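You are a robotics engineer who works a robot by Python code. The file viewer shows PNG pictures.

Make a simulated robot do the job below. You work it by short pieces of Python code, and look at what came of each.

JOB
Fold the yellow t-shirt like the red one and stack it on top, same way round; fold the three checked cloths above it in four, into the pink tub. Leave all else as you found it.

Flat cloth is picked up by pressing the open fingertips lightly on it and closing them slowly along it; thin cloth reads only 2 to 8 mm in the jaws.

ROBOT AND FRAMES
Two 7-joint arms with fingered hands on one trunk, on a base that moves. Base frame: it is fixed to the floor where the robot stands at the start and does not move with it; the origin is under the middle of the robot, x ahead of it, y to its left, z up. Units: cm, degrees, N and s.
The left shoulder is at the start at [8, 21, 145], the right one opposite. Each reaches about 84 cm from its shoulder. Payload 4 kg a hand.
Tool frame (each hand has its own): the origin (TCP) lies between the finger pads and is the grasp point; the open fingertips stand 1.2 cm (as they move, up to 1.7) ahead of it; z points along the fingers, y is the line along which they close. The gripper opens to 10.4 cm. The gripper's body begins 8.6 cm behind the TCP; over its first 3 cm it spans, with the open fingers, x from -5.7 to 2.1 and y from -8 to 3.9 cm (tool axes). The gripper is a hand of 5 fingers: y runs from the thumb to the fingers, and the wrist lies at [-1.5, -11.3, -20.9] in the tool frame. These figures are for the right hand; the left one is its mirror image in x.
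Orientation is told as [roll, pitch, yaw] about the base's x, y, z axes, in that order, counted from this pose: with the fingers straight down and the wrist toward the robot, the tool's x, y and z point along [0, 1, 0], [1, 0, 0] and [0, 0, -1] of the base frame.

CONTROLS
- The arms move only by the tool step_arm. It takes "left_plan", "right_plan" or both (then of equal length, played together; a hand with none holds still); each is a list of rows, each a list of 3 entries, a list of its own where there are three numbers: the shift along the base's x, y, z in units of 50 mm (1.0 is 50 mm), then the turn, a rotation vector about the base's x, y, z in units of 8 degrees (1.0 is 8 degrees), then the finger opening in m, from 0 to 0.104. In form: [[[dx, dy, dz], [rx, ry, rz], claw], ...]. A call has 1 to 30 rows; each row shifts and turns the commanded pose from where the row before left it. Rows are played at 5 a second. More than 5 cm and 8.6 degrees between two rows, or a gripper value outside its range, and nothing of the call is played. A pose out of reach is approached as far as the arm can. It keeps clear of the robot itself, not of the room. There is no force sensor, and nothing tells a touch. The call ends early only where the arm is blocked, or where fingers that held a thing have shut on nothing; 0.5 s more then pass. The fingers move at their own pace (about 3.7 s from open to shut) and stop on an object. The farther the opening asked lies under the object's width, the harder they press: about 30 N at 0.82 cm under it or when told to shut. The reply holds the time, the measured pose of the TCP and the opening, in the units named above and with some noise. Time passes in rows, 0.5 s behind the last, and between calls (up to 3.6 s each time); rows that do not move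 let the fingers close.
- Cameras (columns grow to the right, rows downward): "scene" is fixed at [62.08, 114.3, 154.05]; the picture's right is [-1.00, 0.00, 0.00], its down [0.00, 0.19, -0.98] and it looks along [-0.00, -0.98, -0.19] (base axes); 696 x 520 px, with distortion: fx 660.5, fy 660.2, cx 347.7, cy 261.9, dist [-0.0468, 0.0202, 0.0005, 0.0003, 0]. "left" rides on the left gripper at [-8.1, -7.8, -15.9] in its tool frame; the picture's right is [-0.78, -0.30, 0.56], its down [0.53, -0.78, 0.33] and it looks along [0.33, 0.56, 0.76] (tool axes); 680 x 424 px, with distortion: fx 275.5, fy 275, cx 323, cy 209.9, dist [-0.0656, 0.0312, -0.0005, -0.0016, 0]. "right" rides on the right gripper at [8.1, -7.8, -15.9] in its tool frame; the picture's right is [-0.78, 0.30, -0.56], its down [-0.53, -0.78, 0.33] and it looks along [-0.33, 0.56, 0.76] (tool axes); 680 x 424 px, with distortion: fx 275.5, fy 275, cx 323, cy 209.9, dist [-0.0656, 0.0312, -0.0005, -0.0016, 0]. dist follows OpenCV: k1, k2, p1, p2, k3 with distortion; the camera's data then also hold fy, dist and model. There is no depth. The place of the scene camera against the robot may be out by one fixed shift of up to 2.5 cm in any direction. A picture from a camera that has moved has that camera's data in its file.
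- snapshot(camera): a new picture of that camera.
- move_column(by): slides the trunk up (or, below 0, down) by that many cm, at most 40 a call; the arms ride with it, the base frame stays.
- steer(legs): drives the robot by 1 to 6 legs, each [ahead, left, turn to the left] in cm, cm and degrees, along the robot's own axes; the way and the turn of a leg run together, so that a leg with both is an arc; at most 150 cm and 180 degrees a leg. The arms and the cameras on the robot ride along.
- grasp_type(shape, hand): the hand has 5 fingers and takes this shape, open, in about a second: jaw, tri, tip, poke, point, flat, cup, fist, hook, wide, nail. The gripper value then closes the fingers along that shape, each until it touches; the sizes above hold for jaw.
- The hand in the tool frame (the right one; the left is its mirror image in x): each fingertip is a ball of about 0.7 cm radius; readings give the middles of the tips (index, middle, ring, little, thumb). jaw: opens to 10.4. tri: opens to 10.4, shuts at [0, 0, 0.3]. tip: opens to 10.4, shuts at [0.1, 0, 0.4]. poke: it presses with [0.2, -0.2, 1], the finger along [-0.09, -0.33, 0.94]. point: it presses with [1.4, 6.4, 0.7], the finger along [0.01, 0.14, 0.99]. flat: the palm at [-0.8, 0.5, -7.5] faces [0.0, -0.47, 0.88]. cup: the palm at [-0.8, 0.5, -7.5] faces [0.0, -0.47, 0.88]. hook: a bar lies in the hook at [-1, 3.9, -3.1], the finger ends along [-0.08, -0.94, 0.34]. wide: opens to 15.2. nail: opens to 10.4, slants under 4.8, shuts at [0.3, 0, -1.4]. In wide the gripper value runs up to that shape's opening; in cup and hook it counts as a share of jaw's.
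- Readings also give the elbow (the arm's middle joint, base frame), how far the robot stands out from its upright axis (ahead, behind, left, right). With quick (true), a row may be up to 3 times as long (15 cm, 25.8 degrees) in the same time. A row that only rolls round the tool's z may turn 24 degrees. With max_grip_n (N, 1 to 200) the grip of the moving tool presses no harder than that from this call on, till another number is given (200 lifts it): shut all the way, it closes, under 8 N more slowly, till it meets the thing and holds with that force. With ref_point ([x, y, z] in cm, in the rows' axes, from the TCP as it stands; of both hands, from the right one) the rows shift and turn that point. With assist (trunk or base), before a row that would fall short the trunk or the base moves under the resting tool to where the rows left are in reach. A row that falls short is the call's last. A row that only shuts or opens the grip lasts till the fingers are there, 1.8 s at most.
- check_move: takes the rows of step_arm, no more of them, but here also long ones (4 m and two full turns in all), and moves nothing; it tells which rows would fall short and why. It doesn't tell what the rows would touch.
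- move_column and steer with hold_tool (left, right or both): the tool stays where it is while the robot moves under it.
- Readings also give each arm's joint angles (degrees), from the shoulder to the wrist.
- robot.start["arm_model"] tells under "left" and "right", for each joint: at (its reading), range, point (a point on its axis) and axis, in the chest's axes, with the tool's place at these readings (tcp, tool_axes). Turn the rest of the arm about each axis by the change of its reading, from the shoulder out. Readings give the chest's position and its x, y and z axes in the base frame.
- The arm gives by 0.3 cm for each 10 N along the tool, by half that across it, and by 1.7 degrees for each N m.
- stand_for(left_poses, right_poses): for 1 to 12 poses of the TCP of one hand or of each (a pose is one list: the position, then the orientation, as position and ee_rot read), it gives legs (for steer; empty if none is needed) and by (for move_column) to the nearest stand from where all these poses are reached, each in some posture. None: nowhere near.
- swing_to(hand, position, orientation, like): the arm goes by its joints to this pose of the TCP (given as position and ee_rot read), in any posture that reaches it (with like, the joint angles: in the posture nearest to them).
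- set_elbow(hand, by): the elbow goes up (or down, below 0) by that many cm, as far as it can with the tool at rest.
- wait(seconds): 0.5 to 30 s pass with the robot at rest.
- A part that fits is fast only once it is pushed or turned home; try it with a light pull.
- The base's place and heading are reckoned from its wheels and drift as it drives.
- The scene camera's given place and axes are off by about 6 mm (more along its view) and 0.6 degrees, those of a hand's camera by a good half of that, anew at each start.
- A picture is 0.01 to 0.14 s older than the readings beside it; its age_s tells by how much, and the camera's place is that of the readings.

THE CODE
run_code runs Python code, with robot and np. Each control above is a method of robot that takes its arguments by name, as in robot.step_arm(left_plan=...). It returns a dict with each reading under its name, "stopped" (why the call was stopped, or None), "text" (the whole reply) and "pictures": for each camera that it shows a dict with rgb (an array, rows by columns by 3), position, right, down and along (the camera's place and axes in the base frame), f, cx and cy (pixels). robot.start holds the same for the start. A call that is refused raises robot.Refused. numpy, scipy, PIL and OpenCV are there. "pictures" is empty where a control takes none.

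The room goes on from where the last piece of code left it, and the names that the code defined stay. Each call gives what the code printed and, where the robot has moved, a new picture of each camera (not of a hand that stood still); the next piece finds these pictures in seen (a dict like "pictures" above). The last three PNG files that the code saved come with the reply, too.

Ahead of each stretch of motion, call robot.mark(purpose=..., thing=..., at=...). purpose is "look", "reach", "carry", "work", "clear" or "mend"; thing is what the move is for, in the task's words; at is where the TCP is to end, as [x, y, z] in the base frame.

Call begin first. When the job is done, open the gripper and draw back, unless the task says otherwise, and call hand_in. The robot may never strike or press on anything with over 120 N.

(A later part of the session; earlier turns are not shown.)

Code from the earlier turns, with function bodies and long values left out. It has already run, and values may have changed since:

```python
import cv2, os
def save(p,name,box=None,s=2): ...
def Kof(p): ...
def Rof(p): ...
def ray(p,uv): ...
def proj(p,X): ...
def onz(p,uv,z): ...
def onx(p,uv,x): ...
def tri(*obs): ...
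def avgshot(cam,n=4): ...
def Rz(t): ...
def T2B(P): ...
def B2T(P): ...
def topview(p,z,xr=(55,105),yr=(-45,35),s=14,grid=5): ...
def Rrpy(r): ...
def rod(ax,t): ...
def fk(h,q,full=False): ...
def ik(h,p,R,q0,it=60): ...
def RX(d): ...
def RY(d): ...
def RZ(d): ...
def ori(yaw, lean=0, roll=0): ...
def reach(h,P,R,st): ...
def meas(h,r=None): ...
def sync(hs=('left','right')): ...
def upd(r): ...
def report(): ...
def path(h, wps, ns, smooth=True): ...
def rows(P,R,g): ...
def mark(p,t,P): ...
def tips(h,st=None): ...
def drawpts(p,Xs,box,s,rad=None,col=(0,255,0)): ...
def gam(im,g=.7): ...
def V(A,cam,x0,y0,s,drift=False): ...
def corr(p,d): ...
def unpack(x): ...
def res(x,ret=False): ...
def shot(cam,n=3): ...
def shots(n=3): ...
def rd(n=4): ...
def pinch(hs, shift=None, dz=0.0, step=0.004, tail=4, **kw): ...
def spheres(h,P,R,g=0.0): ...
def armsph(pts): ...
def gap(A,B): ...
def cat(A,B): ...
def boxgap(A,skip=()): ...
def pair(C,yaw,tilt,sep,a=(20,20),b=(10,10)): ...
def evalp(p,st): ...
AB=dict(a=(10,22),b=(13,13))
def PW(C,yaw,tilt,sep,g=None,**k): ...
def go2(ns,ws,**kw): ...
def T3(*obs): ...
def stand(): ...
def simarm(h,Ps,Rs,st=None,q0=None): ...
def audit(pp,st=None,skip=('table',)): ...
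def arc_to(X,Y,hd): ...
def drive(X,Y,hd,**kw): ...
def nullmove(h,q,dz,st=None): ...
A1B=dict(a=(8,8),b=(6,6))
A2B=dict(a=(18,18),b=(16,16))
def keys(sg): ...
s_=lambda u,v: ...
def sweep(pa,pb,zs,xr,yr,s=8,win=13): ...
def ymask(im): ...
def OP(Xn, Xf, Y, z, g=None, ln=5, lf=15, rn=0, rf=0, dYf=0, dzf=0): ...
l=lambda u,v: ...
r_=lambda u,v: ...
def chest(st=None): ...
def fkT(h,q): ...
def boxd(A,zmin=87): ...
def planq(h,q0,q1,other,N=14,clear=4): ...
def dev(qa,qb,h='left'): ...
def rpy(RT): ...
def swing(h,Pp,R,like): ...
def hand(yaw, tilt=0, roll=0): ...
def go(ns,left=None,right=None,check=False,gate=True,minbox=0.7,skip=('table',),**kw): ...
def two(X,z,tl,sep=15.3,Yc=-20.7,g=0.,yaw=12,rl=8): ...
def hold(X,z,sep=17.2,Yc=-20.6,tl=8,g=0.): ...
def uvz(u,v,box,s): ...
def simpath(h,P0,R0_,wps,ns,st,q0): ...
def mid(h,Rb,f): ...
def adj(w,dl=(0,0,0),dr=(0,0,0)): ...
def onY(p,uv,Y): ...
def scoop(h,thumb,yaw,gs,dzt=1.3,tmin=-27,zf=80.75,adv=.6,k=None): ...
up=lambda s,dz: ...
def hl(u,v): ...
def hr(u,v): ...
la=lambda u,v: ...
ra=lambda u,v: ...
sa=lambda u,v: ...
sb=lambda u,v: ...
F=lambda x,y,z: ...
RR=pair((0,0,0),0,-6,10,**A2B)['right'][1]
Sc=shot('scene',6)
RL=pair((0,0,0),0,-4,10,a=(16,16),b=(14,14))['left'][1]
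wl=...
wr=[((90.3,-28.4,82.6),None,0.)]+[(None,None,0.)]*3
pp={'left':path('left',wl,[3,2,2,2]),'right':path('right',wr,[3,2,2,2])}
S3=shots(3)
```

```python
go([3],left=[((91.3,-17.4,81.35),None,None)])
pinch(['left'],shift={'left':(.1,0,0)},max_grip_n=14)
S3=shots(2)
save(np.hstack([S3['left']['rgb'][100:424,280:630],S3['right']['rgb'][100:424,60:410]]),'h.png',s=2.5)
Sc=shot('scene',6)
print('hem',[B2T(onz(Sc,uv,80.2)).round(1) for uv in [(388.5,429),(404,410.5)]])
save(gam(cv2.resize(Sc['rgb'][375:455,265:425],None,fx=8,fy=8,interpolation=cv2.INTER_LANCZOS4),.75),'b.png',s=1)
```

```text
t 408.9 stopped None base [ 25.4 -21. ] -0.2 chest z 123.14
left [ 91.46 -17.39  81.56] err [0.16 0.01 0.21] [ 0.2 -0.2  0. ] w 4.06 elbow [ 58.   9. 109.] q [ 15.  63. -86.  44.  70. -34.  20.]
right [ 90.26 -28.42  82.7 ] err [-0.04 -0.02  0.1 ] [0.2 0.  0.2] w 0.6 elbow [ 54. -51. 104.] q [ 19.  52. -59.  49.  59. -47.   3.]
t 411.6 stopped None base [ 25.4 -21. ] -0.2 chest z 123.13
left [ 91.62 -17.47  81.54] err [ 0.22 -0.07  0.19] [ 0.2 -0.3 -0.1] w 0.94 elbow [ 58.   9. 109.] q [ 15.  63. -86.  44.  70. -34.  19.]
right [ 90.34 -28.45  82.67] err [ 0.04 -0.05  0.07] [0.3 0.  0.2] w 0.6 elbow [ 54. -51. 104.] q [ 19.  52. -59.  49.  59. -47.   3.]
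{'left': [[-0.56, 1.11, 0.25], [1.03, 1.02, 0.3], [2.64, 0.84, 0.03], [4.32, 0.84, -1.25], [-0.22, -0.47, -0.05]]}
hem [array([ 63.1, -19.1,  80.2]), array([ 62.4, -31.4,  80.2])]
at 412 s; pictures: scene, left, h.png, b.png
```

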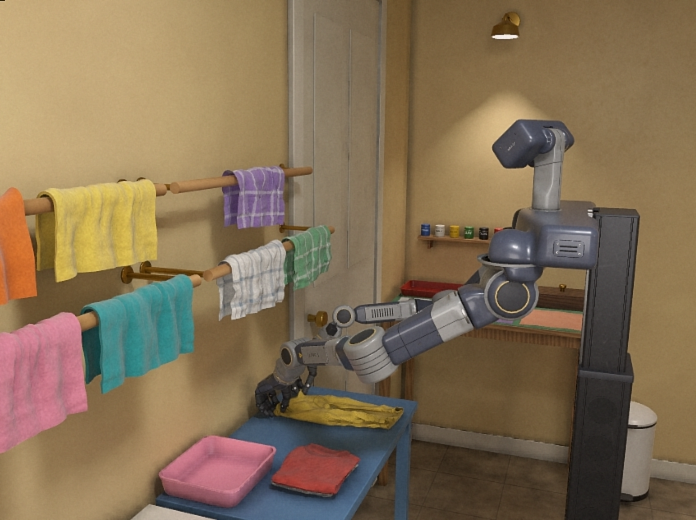

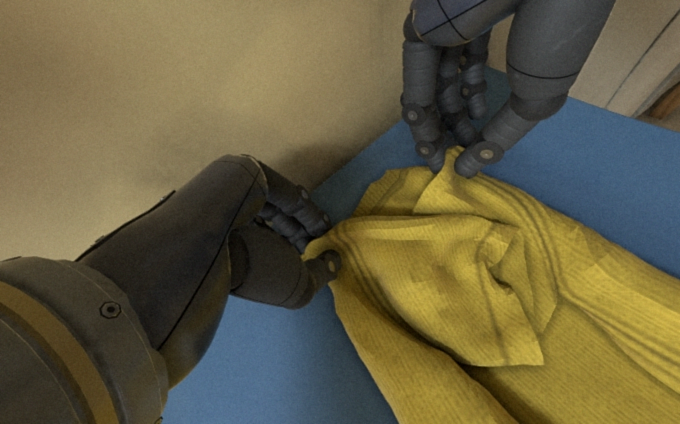

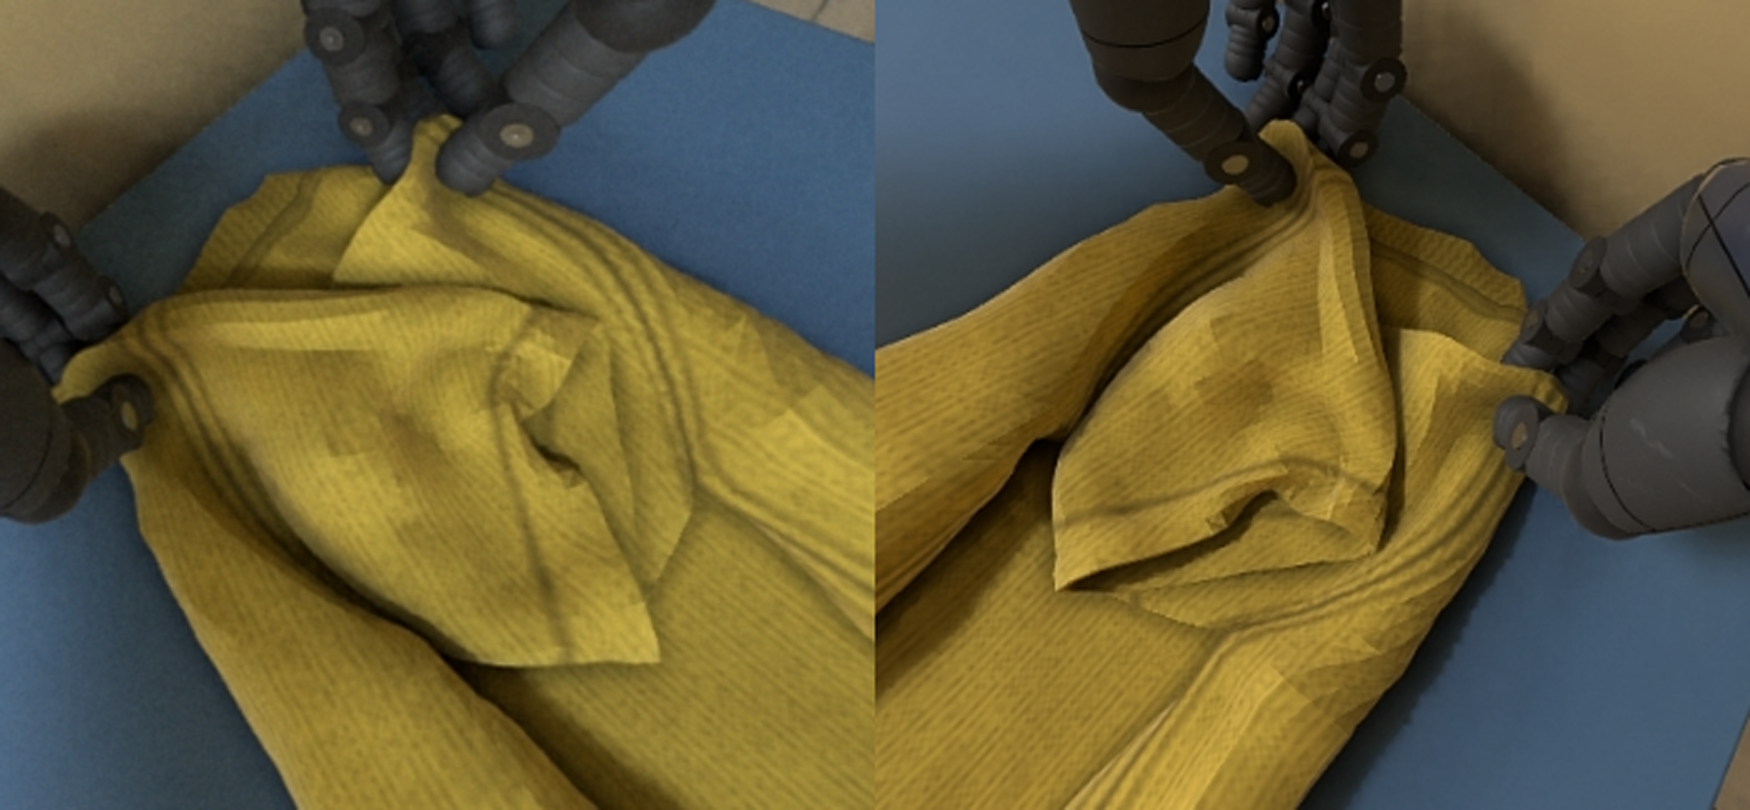

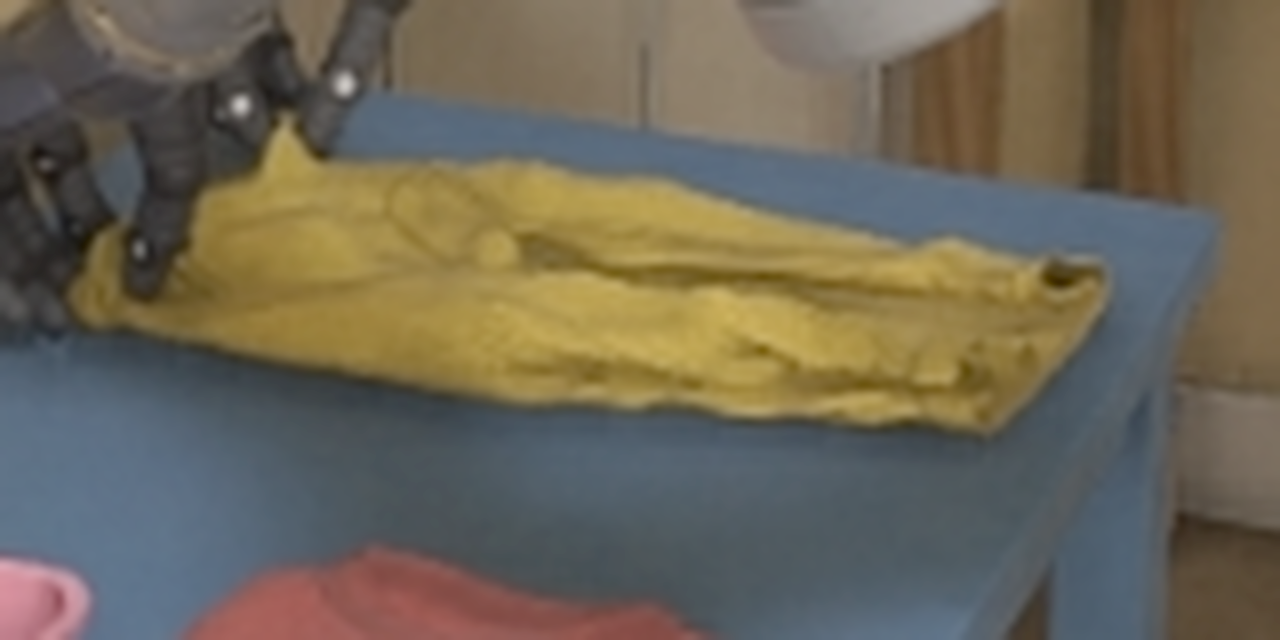

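```python
import inspect
print(AB,A1B,A2B)
report()
P=shots(3)
for k in ['scene','left','right']:
    save(P[k]['rgb'],k+'.png',None,1.5)
```

```text
{'a': (10, 22), 'b': (13, 13)} {'a': (8, 8), 'b': (6, 6)} {'a': (18, 18), 'b': (16, 16)}
t 411.6 stopped None base [ 25.4 -21. ] -0.2 chest z 123.13
left [ 91.62 -17.47  81.54] err [ 0.22 -0.07  0.19] [ 0.2 -0.3 -0.1] w 0.94 elbow [ 58.   9. 109.] q [ 15.  63. -86.  44.  70. -34.  19.]
right [ 90.34 -28.45  82.67] err [ 0.04 -0.05  0.07] [0.3 0.  0.2] w 0.6 elbow [ 54. -51. 104.] q [ 19.  52. -59.  49.  59. -47.   3.]
at 412 s; pictures: scene.png, left.png, right.png
```

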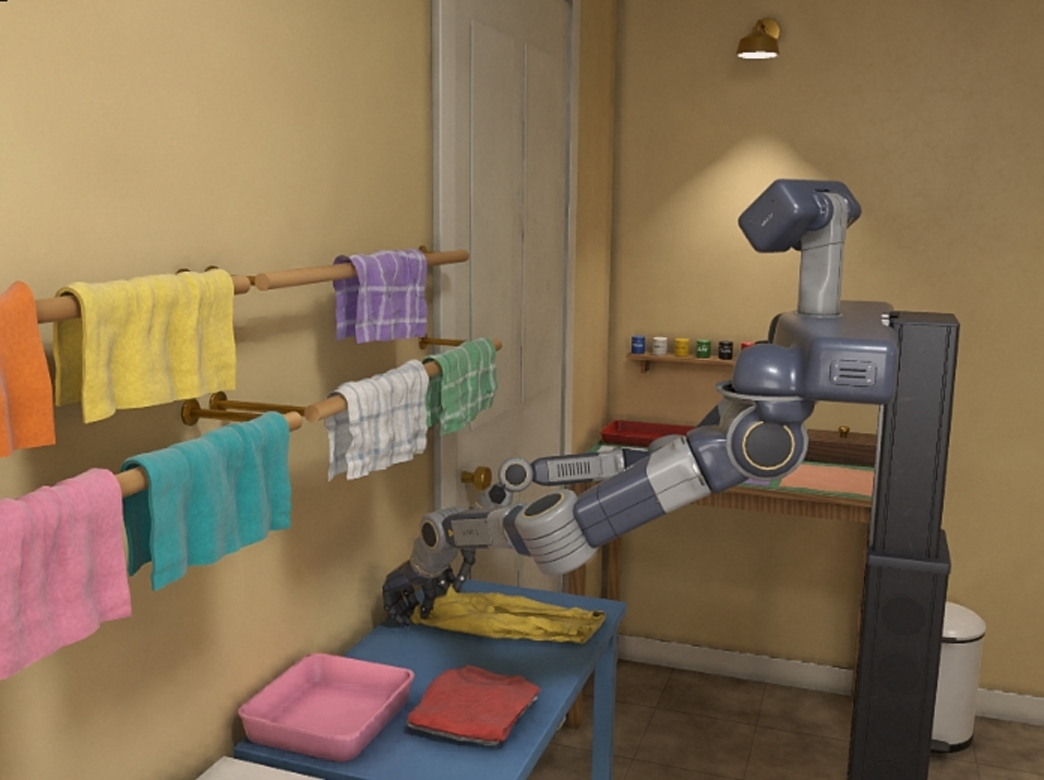

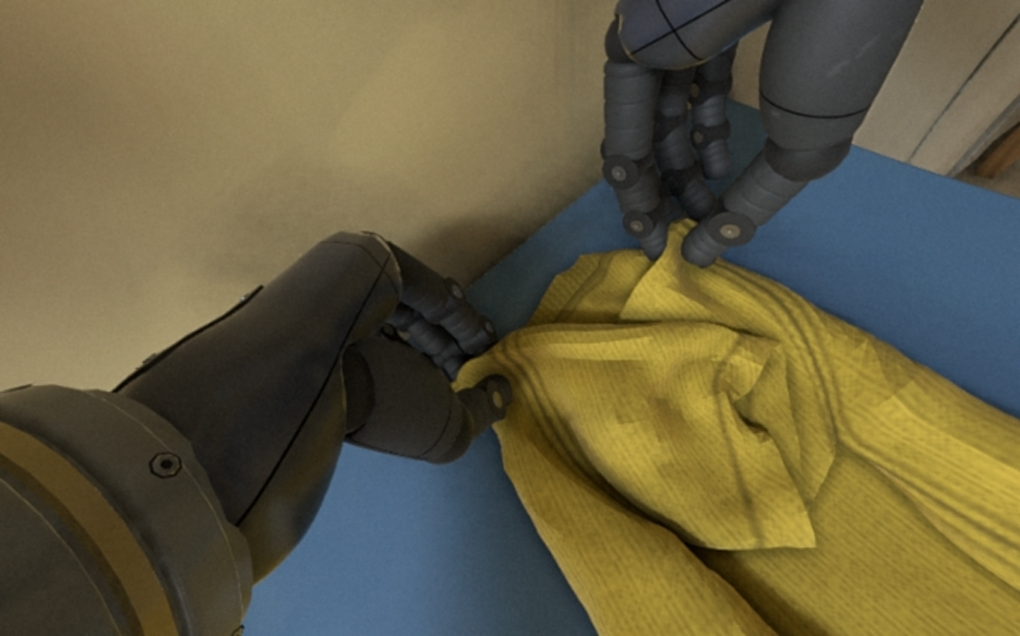

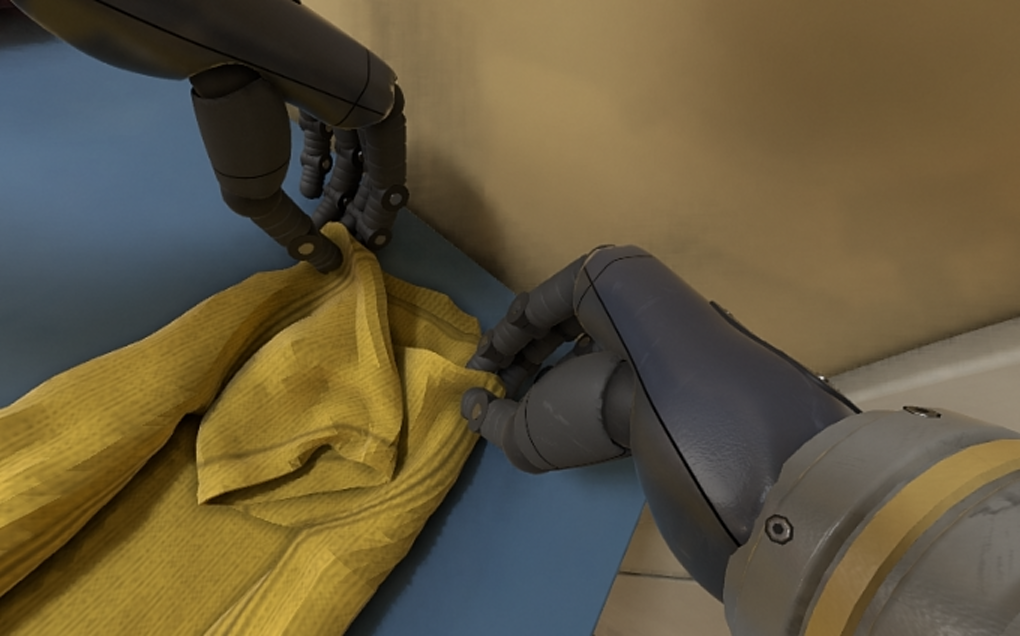

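```python
w1=adj(PW((88.8,-22.9,87.3),0,0,11.2,0.,**A2B),(.4,0,.1),(-.4,0,-.1))
w2=adj(PW((81.5,-23.2,93.0),0,8,11.4,0.,**A2B),(.1,0,.35),(-.1,0,-.35))
w3=adj(PW((73,-23.6,90.5),0,15,11.4,0.,**A2B),(-.3,0,.2),(.3,0,-.2))
w4=adj(PW((68,-24,84),0,18,11.4,0.,**A2B),(-.4,0,0),(.4,0,0))
ws=[w1,w2,w3,w4]
pp={h:path(h,[w[h] for w in ws],[5,5,5,5]) for h in ('left','right')}
S=audit(pp)
mark('work','yellow t-shirt: fold in half',(68,-24,84))
go2([5,6],[w1,w2]);report()
P=shots(3)
save(P['scene']['rgb'],'scene.png',(240,300,460,460),5)
for k in ['left','right']: save(P[k]['rgb'],k+'.png',None,1.5)
```

```text
left ik err 0.00 margin 17 box (np.float64(2.1), 'wall') arm-table (np.float64(8.0), 'white') q [  76.   34. -130.  109.  -17.  -38.   63.]
right ik err 0.00 margin 12 box (np.float64(3.0), 'wall') arm-table (np.float64(12.7), 'green') q [  95.   35. -131.  109.    2.  -28.   37.]
arms gap 3.7
t 414.3 stopped None base [ 25.4 -21. ] -0.2 chest z 123.06
left [ 81.64 -17.56  93.31] err [ 0.04 -0.06 -0.04] [-0.  -0.1  0.3] w 0.44 elbow [ 52.  18. 109.] q [ 39.  62. -91.  93.  36. -45.  51.]
right [ 81.42 -28.88  92.74] err [0.02 0.02 0.09] [0.2 0.3 0. ] w 0.6 elbow [ 45. -55.  99.] q [ 42.  39. -66.  94.  36. -57.  18.]
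t 414.3 stopped None base [ 25.4 -21. ] -0.2 chest z 123.06
left [ 81.64 -17.56  93.31] err [ 0.04 -0.06 -0.04] [-0.  -0.1  0.3] w 0.44 elbow [ 52.  18. 109.] q [ 39.  62. -91.  93.  36. -45.  51.]
right [ 81.42 -28.88  92.74] err [0.02 0.02 0.09] [0.2 0.3 0. ] w 0.6 elbow [ 45. -55.  99.] q [ 42.  39. -66.  94.  36. -57.  18.]
at 416 s; pictures: scene, right, left, scene.png, left.png, right.png
```

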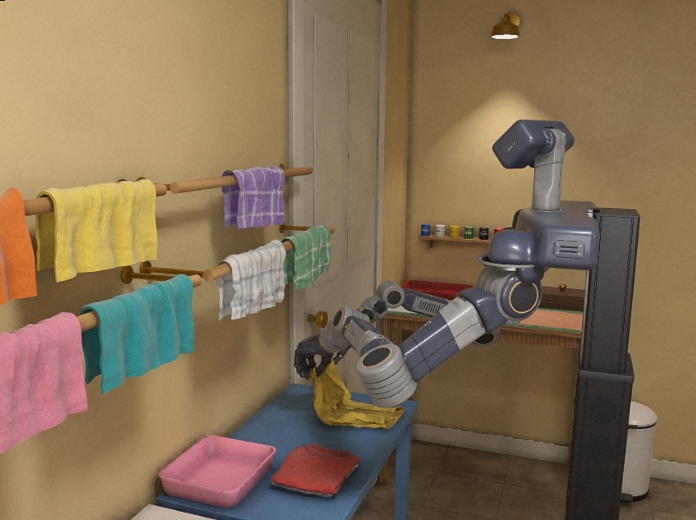

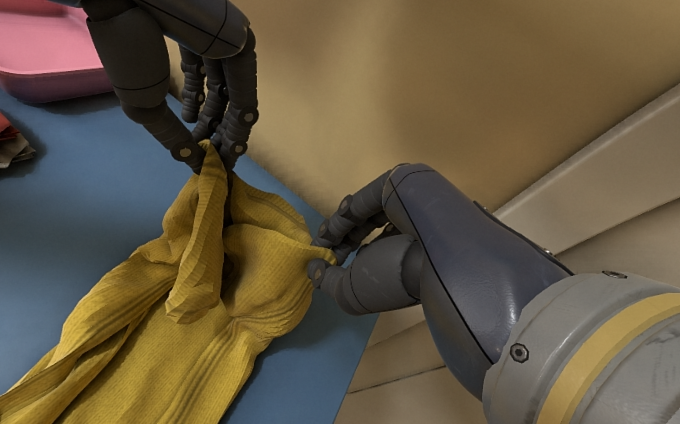

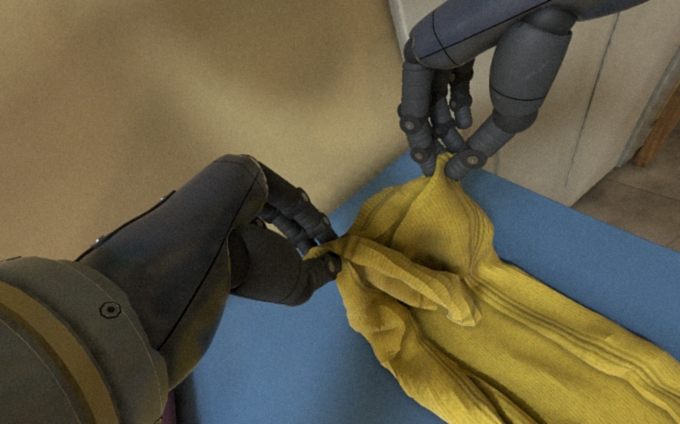

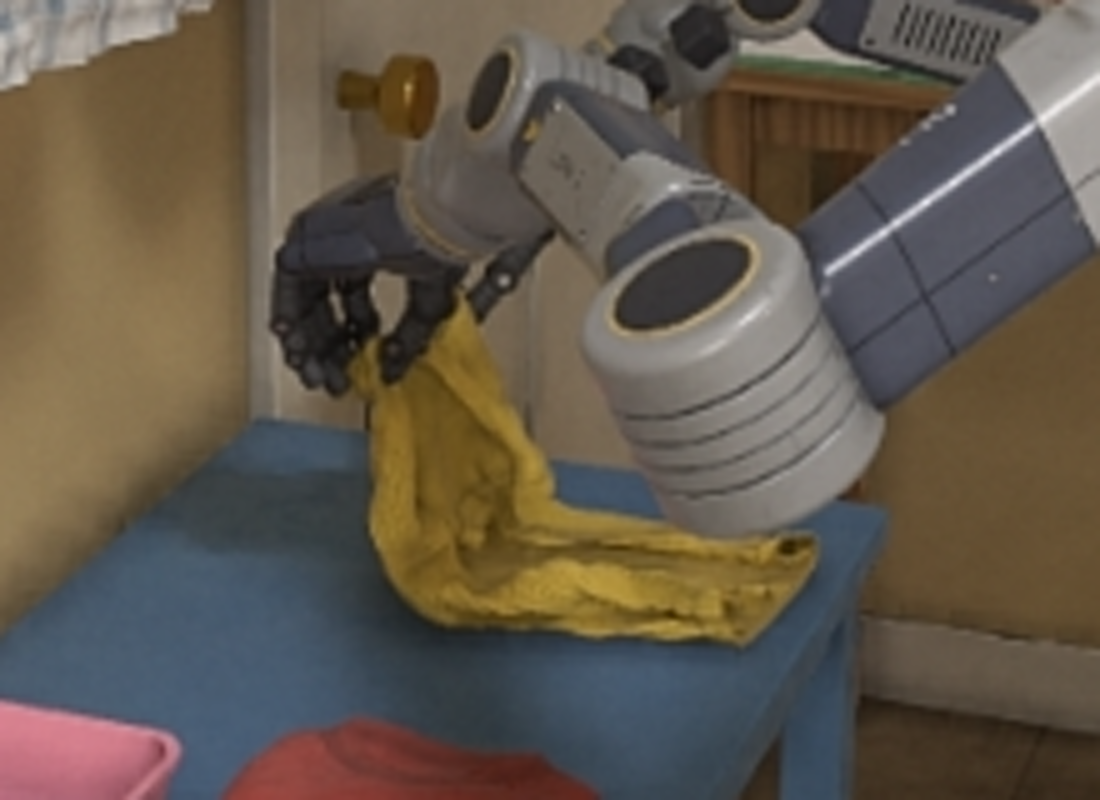

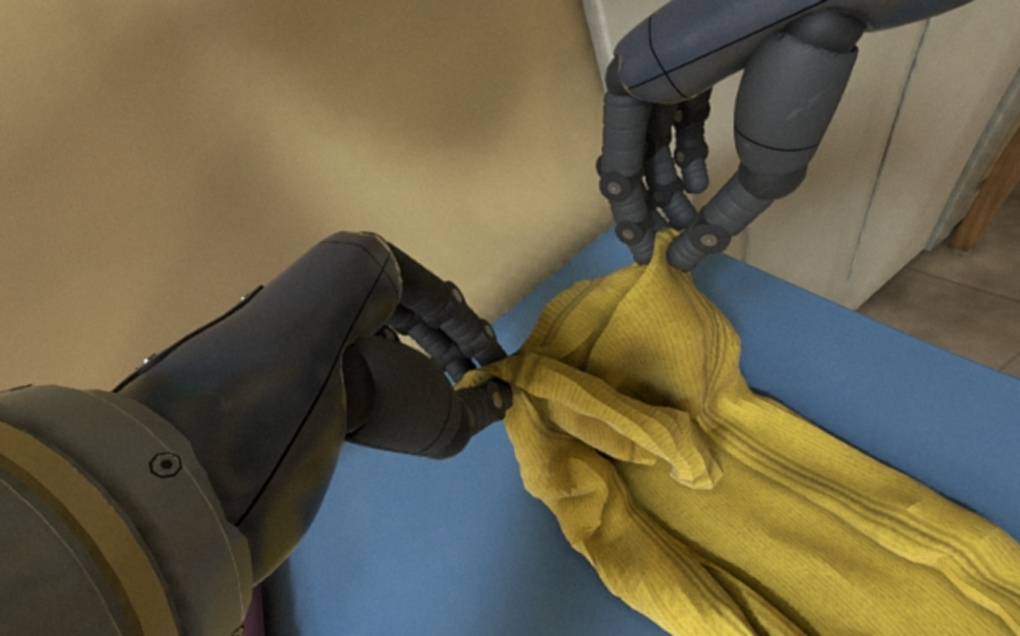

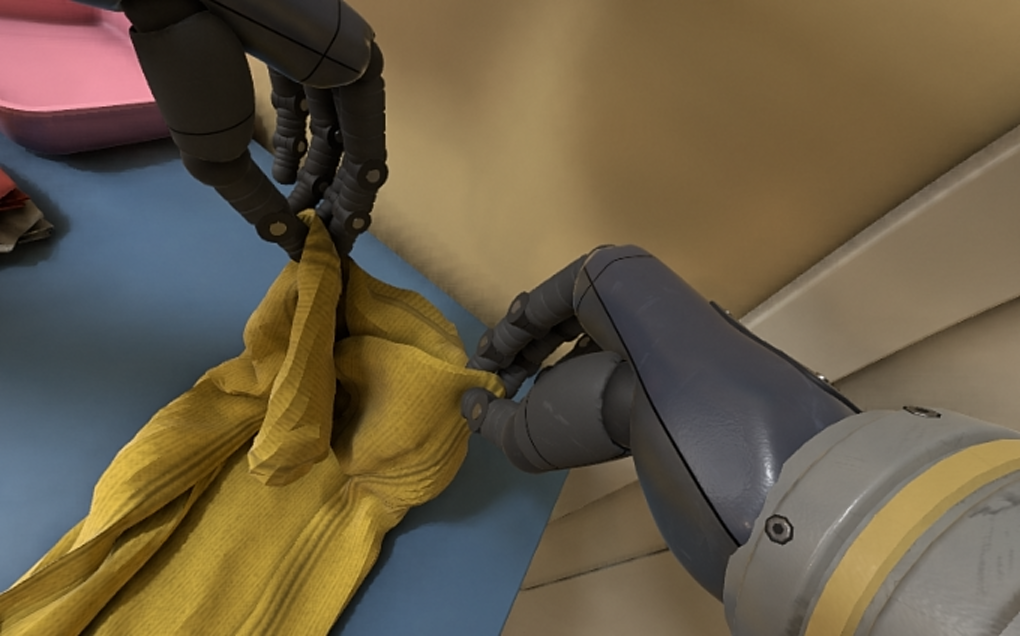

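```python
L,Rr,Sc=P['left'],P['right'],P['scene']
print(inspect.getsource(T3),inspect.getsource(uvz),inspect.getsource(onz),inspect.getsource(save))
save(gam(L['rgb'],.75),'l.png',(290,130,530,350),5)
save(gam(Rr['rgb'],.75),'r.png',(110,120,370,350),4.5)
for uv in [(745,645),(815,545)]:
    print('hem',B2T(onz(Sc,uvz(*uv,(240,300,460,460),5),80.3)).round(1))
```

```text
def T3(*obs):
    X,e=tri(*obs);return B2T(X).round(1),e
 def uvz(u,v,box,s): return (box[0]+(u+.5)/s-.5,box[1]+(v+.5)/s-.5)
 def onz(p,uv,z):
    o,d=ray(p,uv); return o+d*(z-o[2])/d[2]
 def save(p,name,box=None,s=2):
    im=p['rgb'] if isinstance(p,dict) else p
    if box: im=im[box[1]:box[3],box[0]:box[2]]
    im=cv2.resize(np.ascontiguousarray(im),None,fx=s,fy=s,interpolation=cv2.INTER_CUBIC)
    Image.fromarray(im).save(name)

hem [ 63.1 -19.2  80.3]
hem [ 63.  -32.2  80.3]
at 416 s; pictures: l.png, r.png
```

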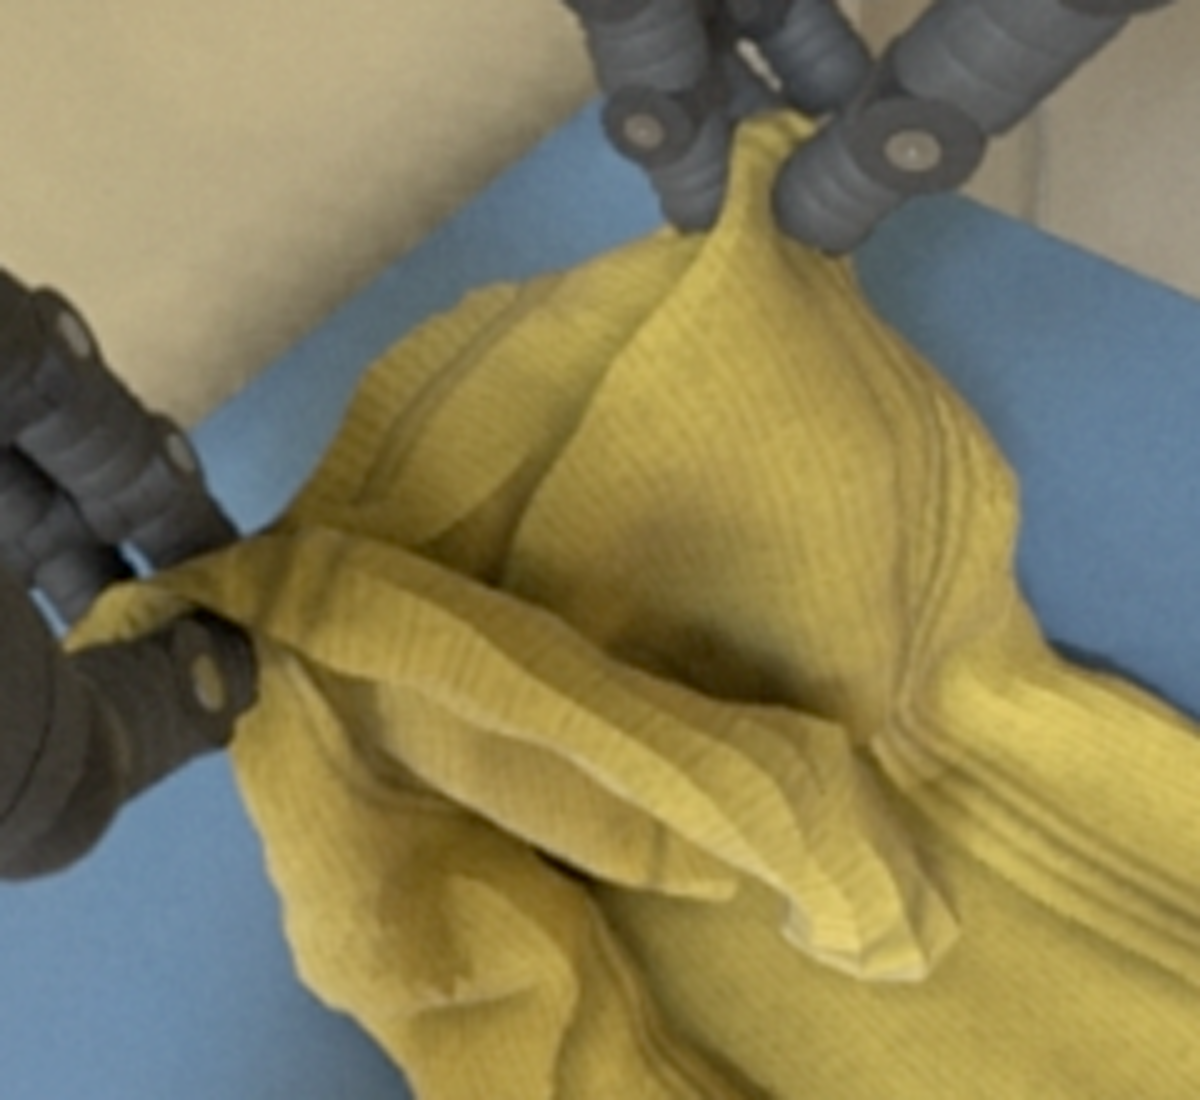

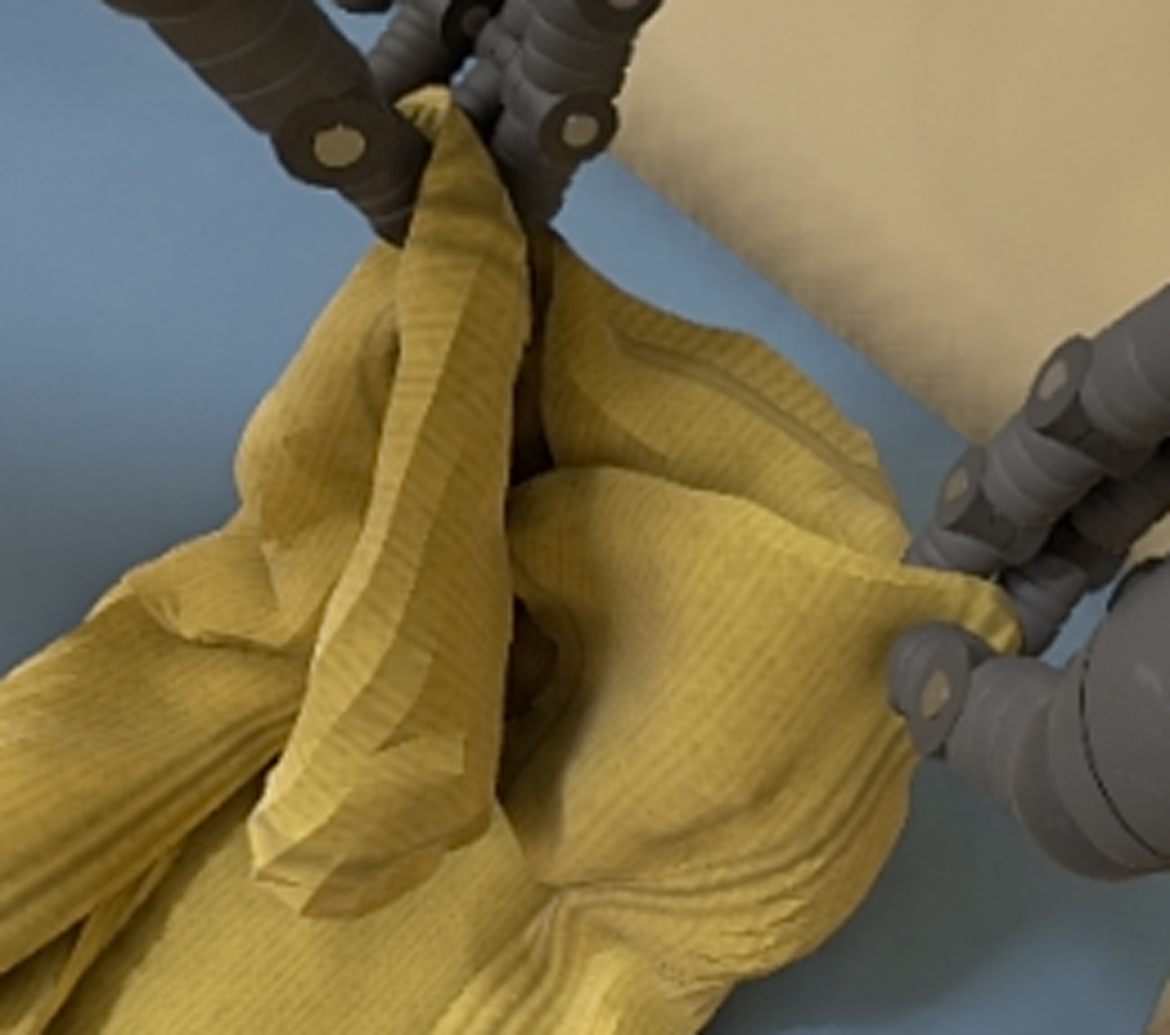

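```python
bl=((290,130,530,350),5);br=((110,120,370,350),4.5)
for n,a,b in [('sleeve tip',(920,978),(255,875)),('sleeve tip2',(958,925),(305,915)),('cuff',(838,725),(493,825)),('crease R',(885,745),(555,895)),('collar a',(375,365),(755,340)),('collar b',(470,292),(865,435))]:
    print(n,T3((L,uvz(*a,*bl)),(Rr,uvz(*b,*br))))
```

```text
sleeve tip (array([ 73.9, -22.6,  86.1]), [0.01, 0.01])
sleeve tip2 (array([ 74. , -23.6,  85.9]), [0.05, 0.05])
cuff (array([ 77.2, -24.7,  86. ]), [0.18, 0.18])
crease R (array([ 77.9, -26.1,  82.3]), [0.08, 0.08])
collar a (array([ 84.3, -22.6,  92. ]), [0.01, 0.01])
collar b (array([ 85.3, -25.1,  90.8]), [0.01, 0.01])
at 416 s; pictures: none, as the robot has not moved
```

```python
for tl in [(20,28,25),(25,35,30),(30,40,35)]:
  for k in [A2B,dict(a=(14,14),b=(12,12)),dict(a=(22,22),b=(10,10))]:
    w3=adj(PW((76.5,-23.6,94),0,tl[0],12.4,0.,**k),(-.1,0,.3),(.1,0,-.3))
    w4=adj(PW((71,-24,90.5),0,tl[1],13,0.,**k),(-.3,0,.2),(.3,0,-.2))
    w5=adj(PW((66.5,-24.3,85),0,tl[2],13,0.,**k),(-.4,0,0),(.4,0,0))
    pp={h:path(h,[w[h] for w in [w3,w4,w5]],[5,5,5]) for h in ('left','right')}
    print(tl,k);S=audit(pp)
```

```text
(20, 28, 25) {'a': (18, 18), 'b': (16, 16)}
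left ik err 0.00 margin 8 box (np.float64(10.2), 'green') arm-table (np.float64(13.5), 'white') q [  77.   40. -139.  111.  -38.  -40.   82.]
right ik err 0.00 margin 7 box (np.float64(11.7), 'green') arm-table (np.float64(17.7), 'green') q [  99.   41. -140.  112.  -25.  -21.   62.]
arms gap 4.9
(20, 28, 25) {'a': (14, 14), 'b': (12, 12)}
left ik err 0.00 margin 10 box (np.float64(10.2), 'green') arm-table (np.float64(13.5), 'white') q [  68.   40. -137.  112.  -38.  -52.   86.]
right ik err 0.00 margin 7 box (np.float64(11.7), 'green') arm-table (np.float64(17.7), 'green') q [  88.   44. -140.  114.  -35.  -36.   79.]
arms gap 2.1
(20, 28, 25) {'a': (22, 22), 'b': (10, 10)}
left ik err 0.00 margin 11 box (np.float64(10.2), 'green') arm-table (np.float64(13.5), 'white') q [  71.   40. -136.  112.  -35.  -47.   75.]
right ik err 0.00 margin 8 box (np.float64(11.7), 'green') arm-table (np.float64(17.7), 'green') q [  92.   43. -139.  114.  -26.  -29.   61.]
arms gap 3.8
(25, 35, 30) {'a': (18, 18), 'b': (16, 16)}
left ik err 0.00 margin 5 box (np.float64(10.2), 'green') arm-table (np.float64(13.5), 'white') q [  75.   41. -142.  109.  -51.  -42.   94.]
right ik err 0.00 margin 1 box (np.float64(11.7), 'green') arm-table (np.float64(17.7), 'green') q [ 101.   42. -144.  110.  -48.  -19.   82.]
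arms gap 4.9
(25, 35, 30) {'a': (14, 14), 'b': (12, 12)}
left ik err 0.00 margin 6 box (np.float64(10.2), 'green') arm-table (np.float64(13.5), 'white') q [  67.   41. -141.  110.  -48.  -54.   94.]
right ik err 0.00 margin 3 box (np.float64(11.7), 'green') arm-table (np.float64(17.7), 'green') q [  84.   47. -144.  112.  -51.  -39.   95.]
arms gap 2.1
(25, 35, 30) {'a': (22, 22), 'b': (10, 10)}
left ik err 0.00 margin 7 box (np.float64(10.2), 'green') arm-table (np.float64(13.5), 'white') q [  69.   41. -140.  111.  -46.  -48.   84.]
right ik err 0.00 margin 4 box (np.float64(11.7), 'green') arm-table (np.float64(17.7), 'green') q [  90.   45. -143.  112.  -46.  -30.   80.]
arms gap 3.8
(30, 40, 35) {'a': (18, 18), 'b': (16, 16)}
left ik err 0.00 margin 2 box (np.float64(10.2), 'green') arm-table (np.float64(13.5), 'white') q [  72.   43. -145.  107.  -62.  -46.  103.]
right ik err 3.52 margin 0 box (np.float64(11.7), 'green') arm-table (np.float64(17.5), 'table') q [  89.   47. -146.  108.  -72.  -30.  111.]
arms gap 4.9
(30, 40, 35) {'a': (14, 14), 'b': (12, 12)}
left ik err 0.00 margin 3 box (np.float64(10.2), 'green') arm-table (np.float64(13.5), 'white') q [  65.   42. -144.  108.  -56.  -58.  101.]
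right ik err 0.19 margin 0 box (np.float64(11.7), 'green') arm-table (np.float64(17.7), 'green') q [  81.   49. -147.  109.  -63.  -44.  107.]
arms gap 2.1
(30, 40, 35) {'a': (22, 22), 'b': (10, 10)}
left ik err 0.00 margin 4 box (np.float64(10.2), 'green') arm-table (np.float64(13.5), 'white') q [  68.   42. -143.  108.  -56.  -52.   92.]
right ik err 0.00 margin 1 box (np.float64(11.7), 'green') arm-table (np.float64(17.7), 'green') q [  86.   48. -146.  110.  -63.  -36.   97.]
arms gap 3.8
at 416 s; pictures: none, as the robot has not moved
```

```python
w3=adj(PW((77.5,-23.5,93.6),0,22,12.2,0.,**A2B),(-.1,0,.3),(.1,0,-.3))
w4=adj(PW((73,-23.9,91.6),0,32,12.8,0.,**A2B),(-.2,0,.2),(.2,0,-.2))
go2([4,4],[w3,w4])
P=shots(3);L,Rr,Sc=P['left'],P['right'],P['scene']
save(P['scene']['rgb'],'scene.png',(240,300,460,460),5)
for k in ['left','right']: save(gam(P[k]['rgb'],.8),k+'.png',None,1.5)
```

```text
t 418.4 stopped None base [ 25.4 -21. ] -0.2 chest z 123.17
left [ 72.87 -17.52  91.73] err [ 0.07 -0.02 -0.07] [-0.1  0.4  0.2] w 0.44 elbow [37. 17. 99.] q [  72.   34. -119.  112.  -22.  -35.   60.]
right [ 73.27 -30.35  91.42] err [ 0.07 -0.05  0.02] [-0.2  0.1  0.4] w 0.6 elbow [ 29. -55.  96.] q [ 102.   25. -124.  112.   16.  -25.    9.]
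at 419 s; pictures: scene, right, left, scene.png, left.png, right.png
```

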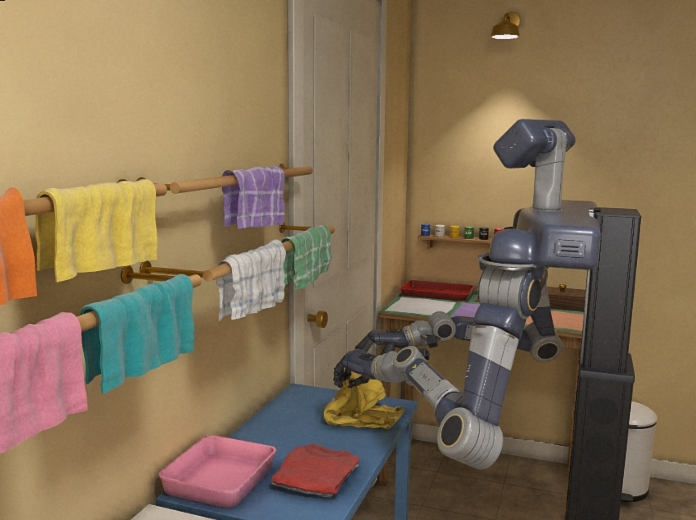

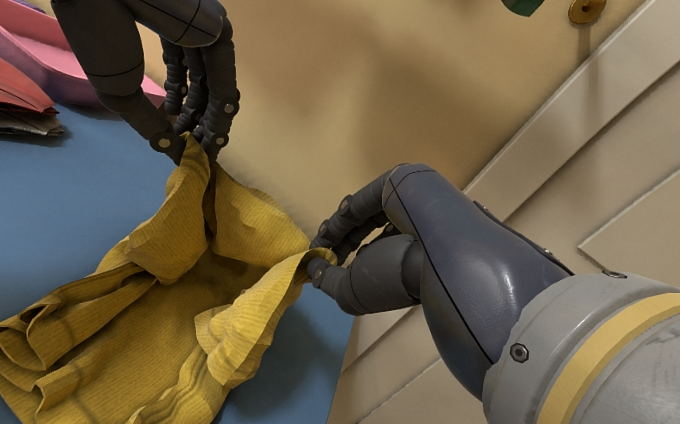

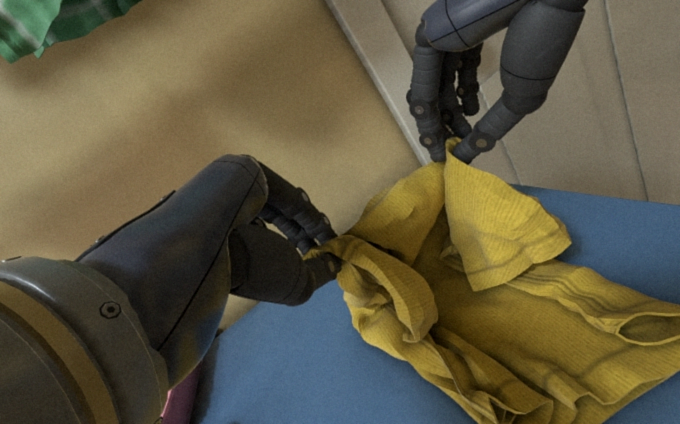

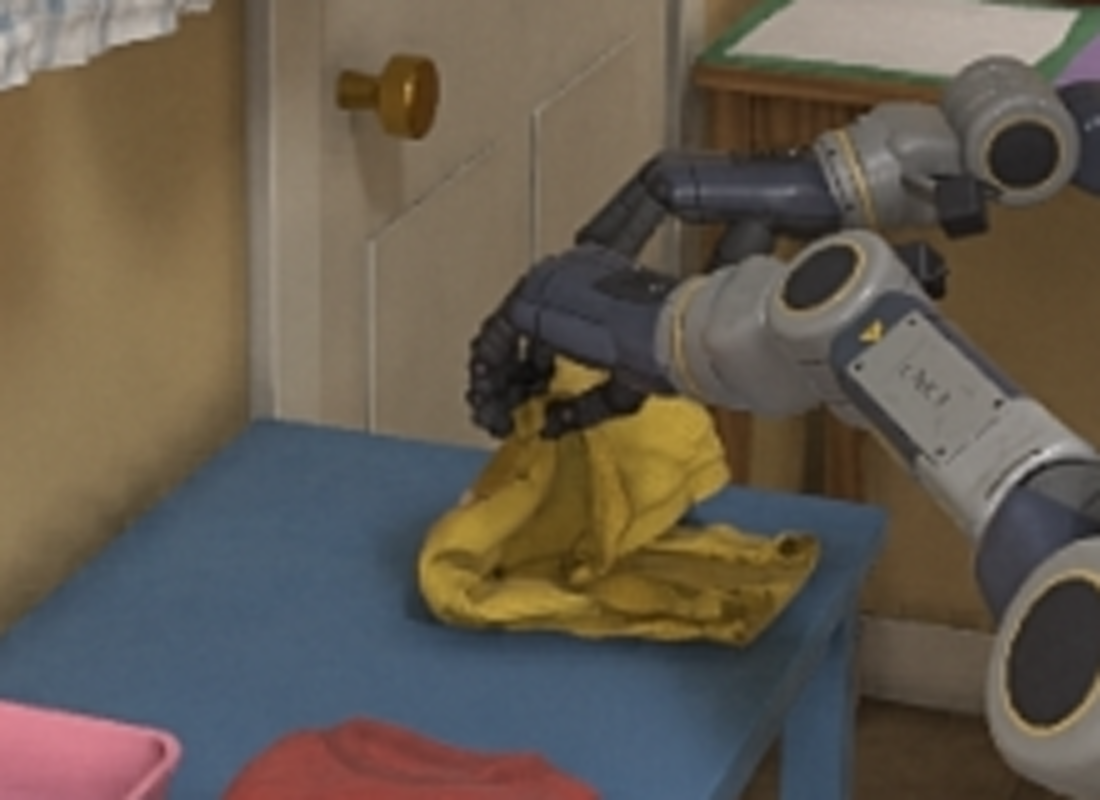

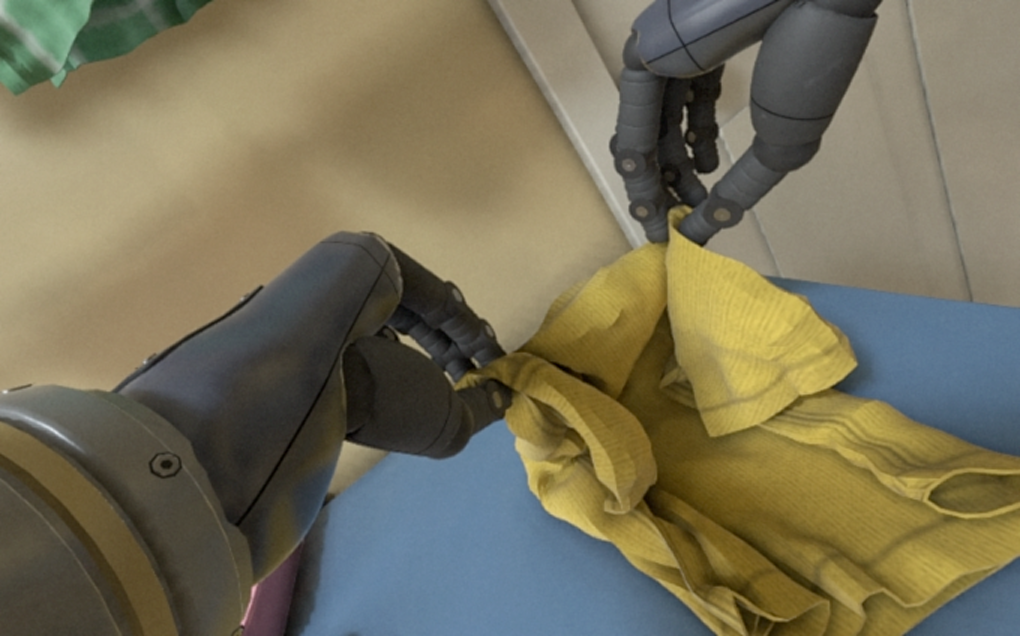

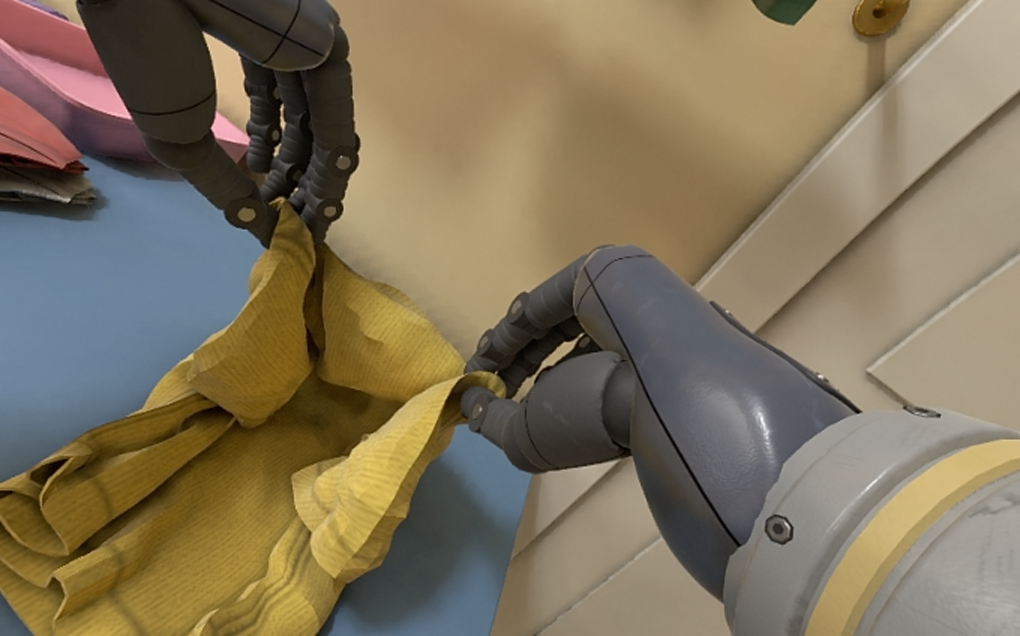

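```python
bl=((290,130,680,424),3);br=((0,120,370,424),3)
save(gam(L['rgb'],.7),'l.png',*bl)
save(gam(Rr['rgb'],.7),'r.png',*br)
save(gam(Sc['rgb'],.7),'s.png',(310,360,420,440),10)
```

```text
at 419 s; pictures: l.png, r.png, s.png
```

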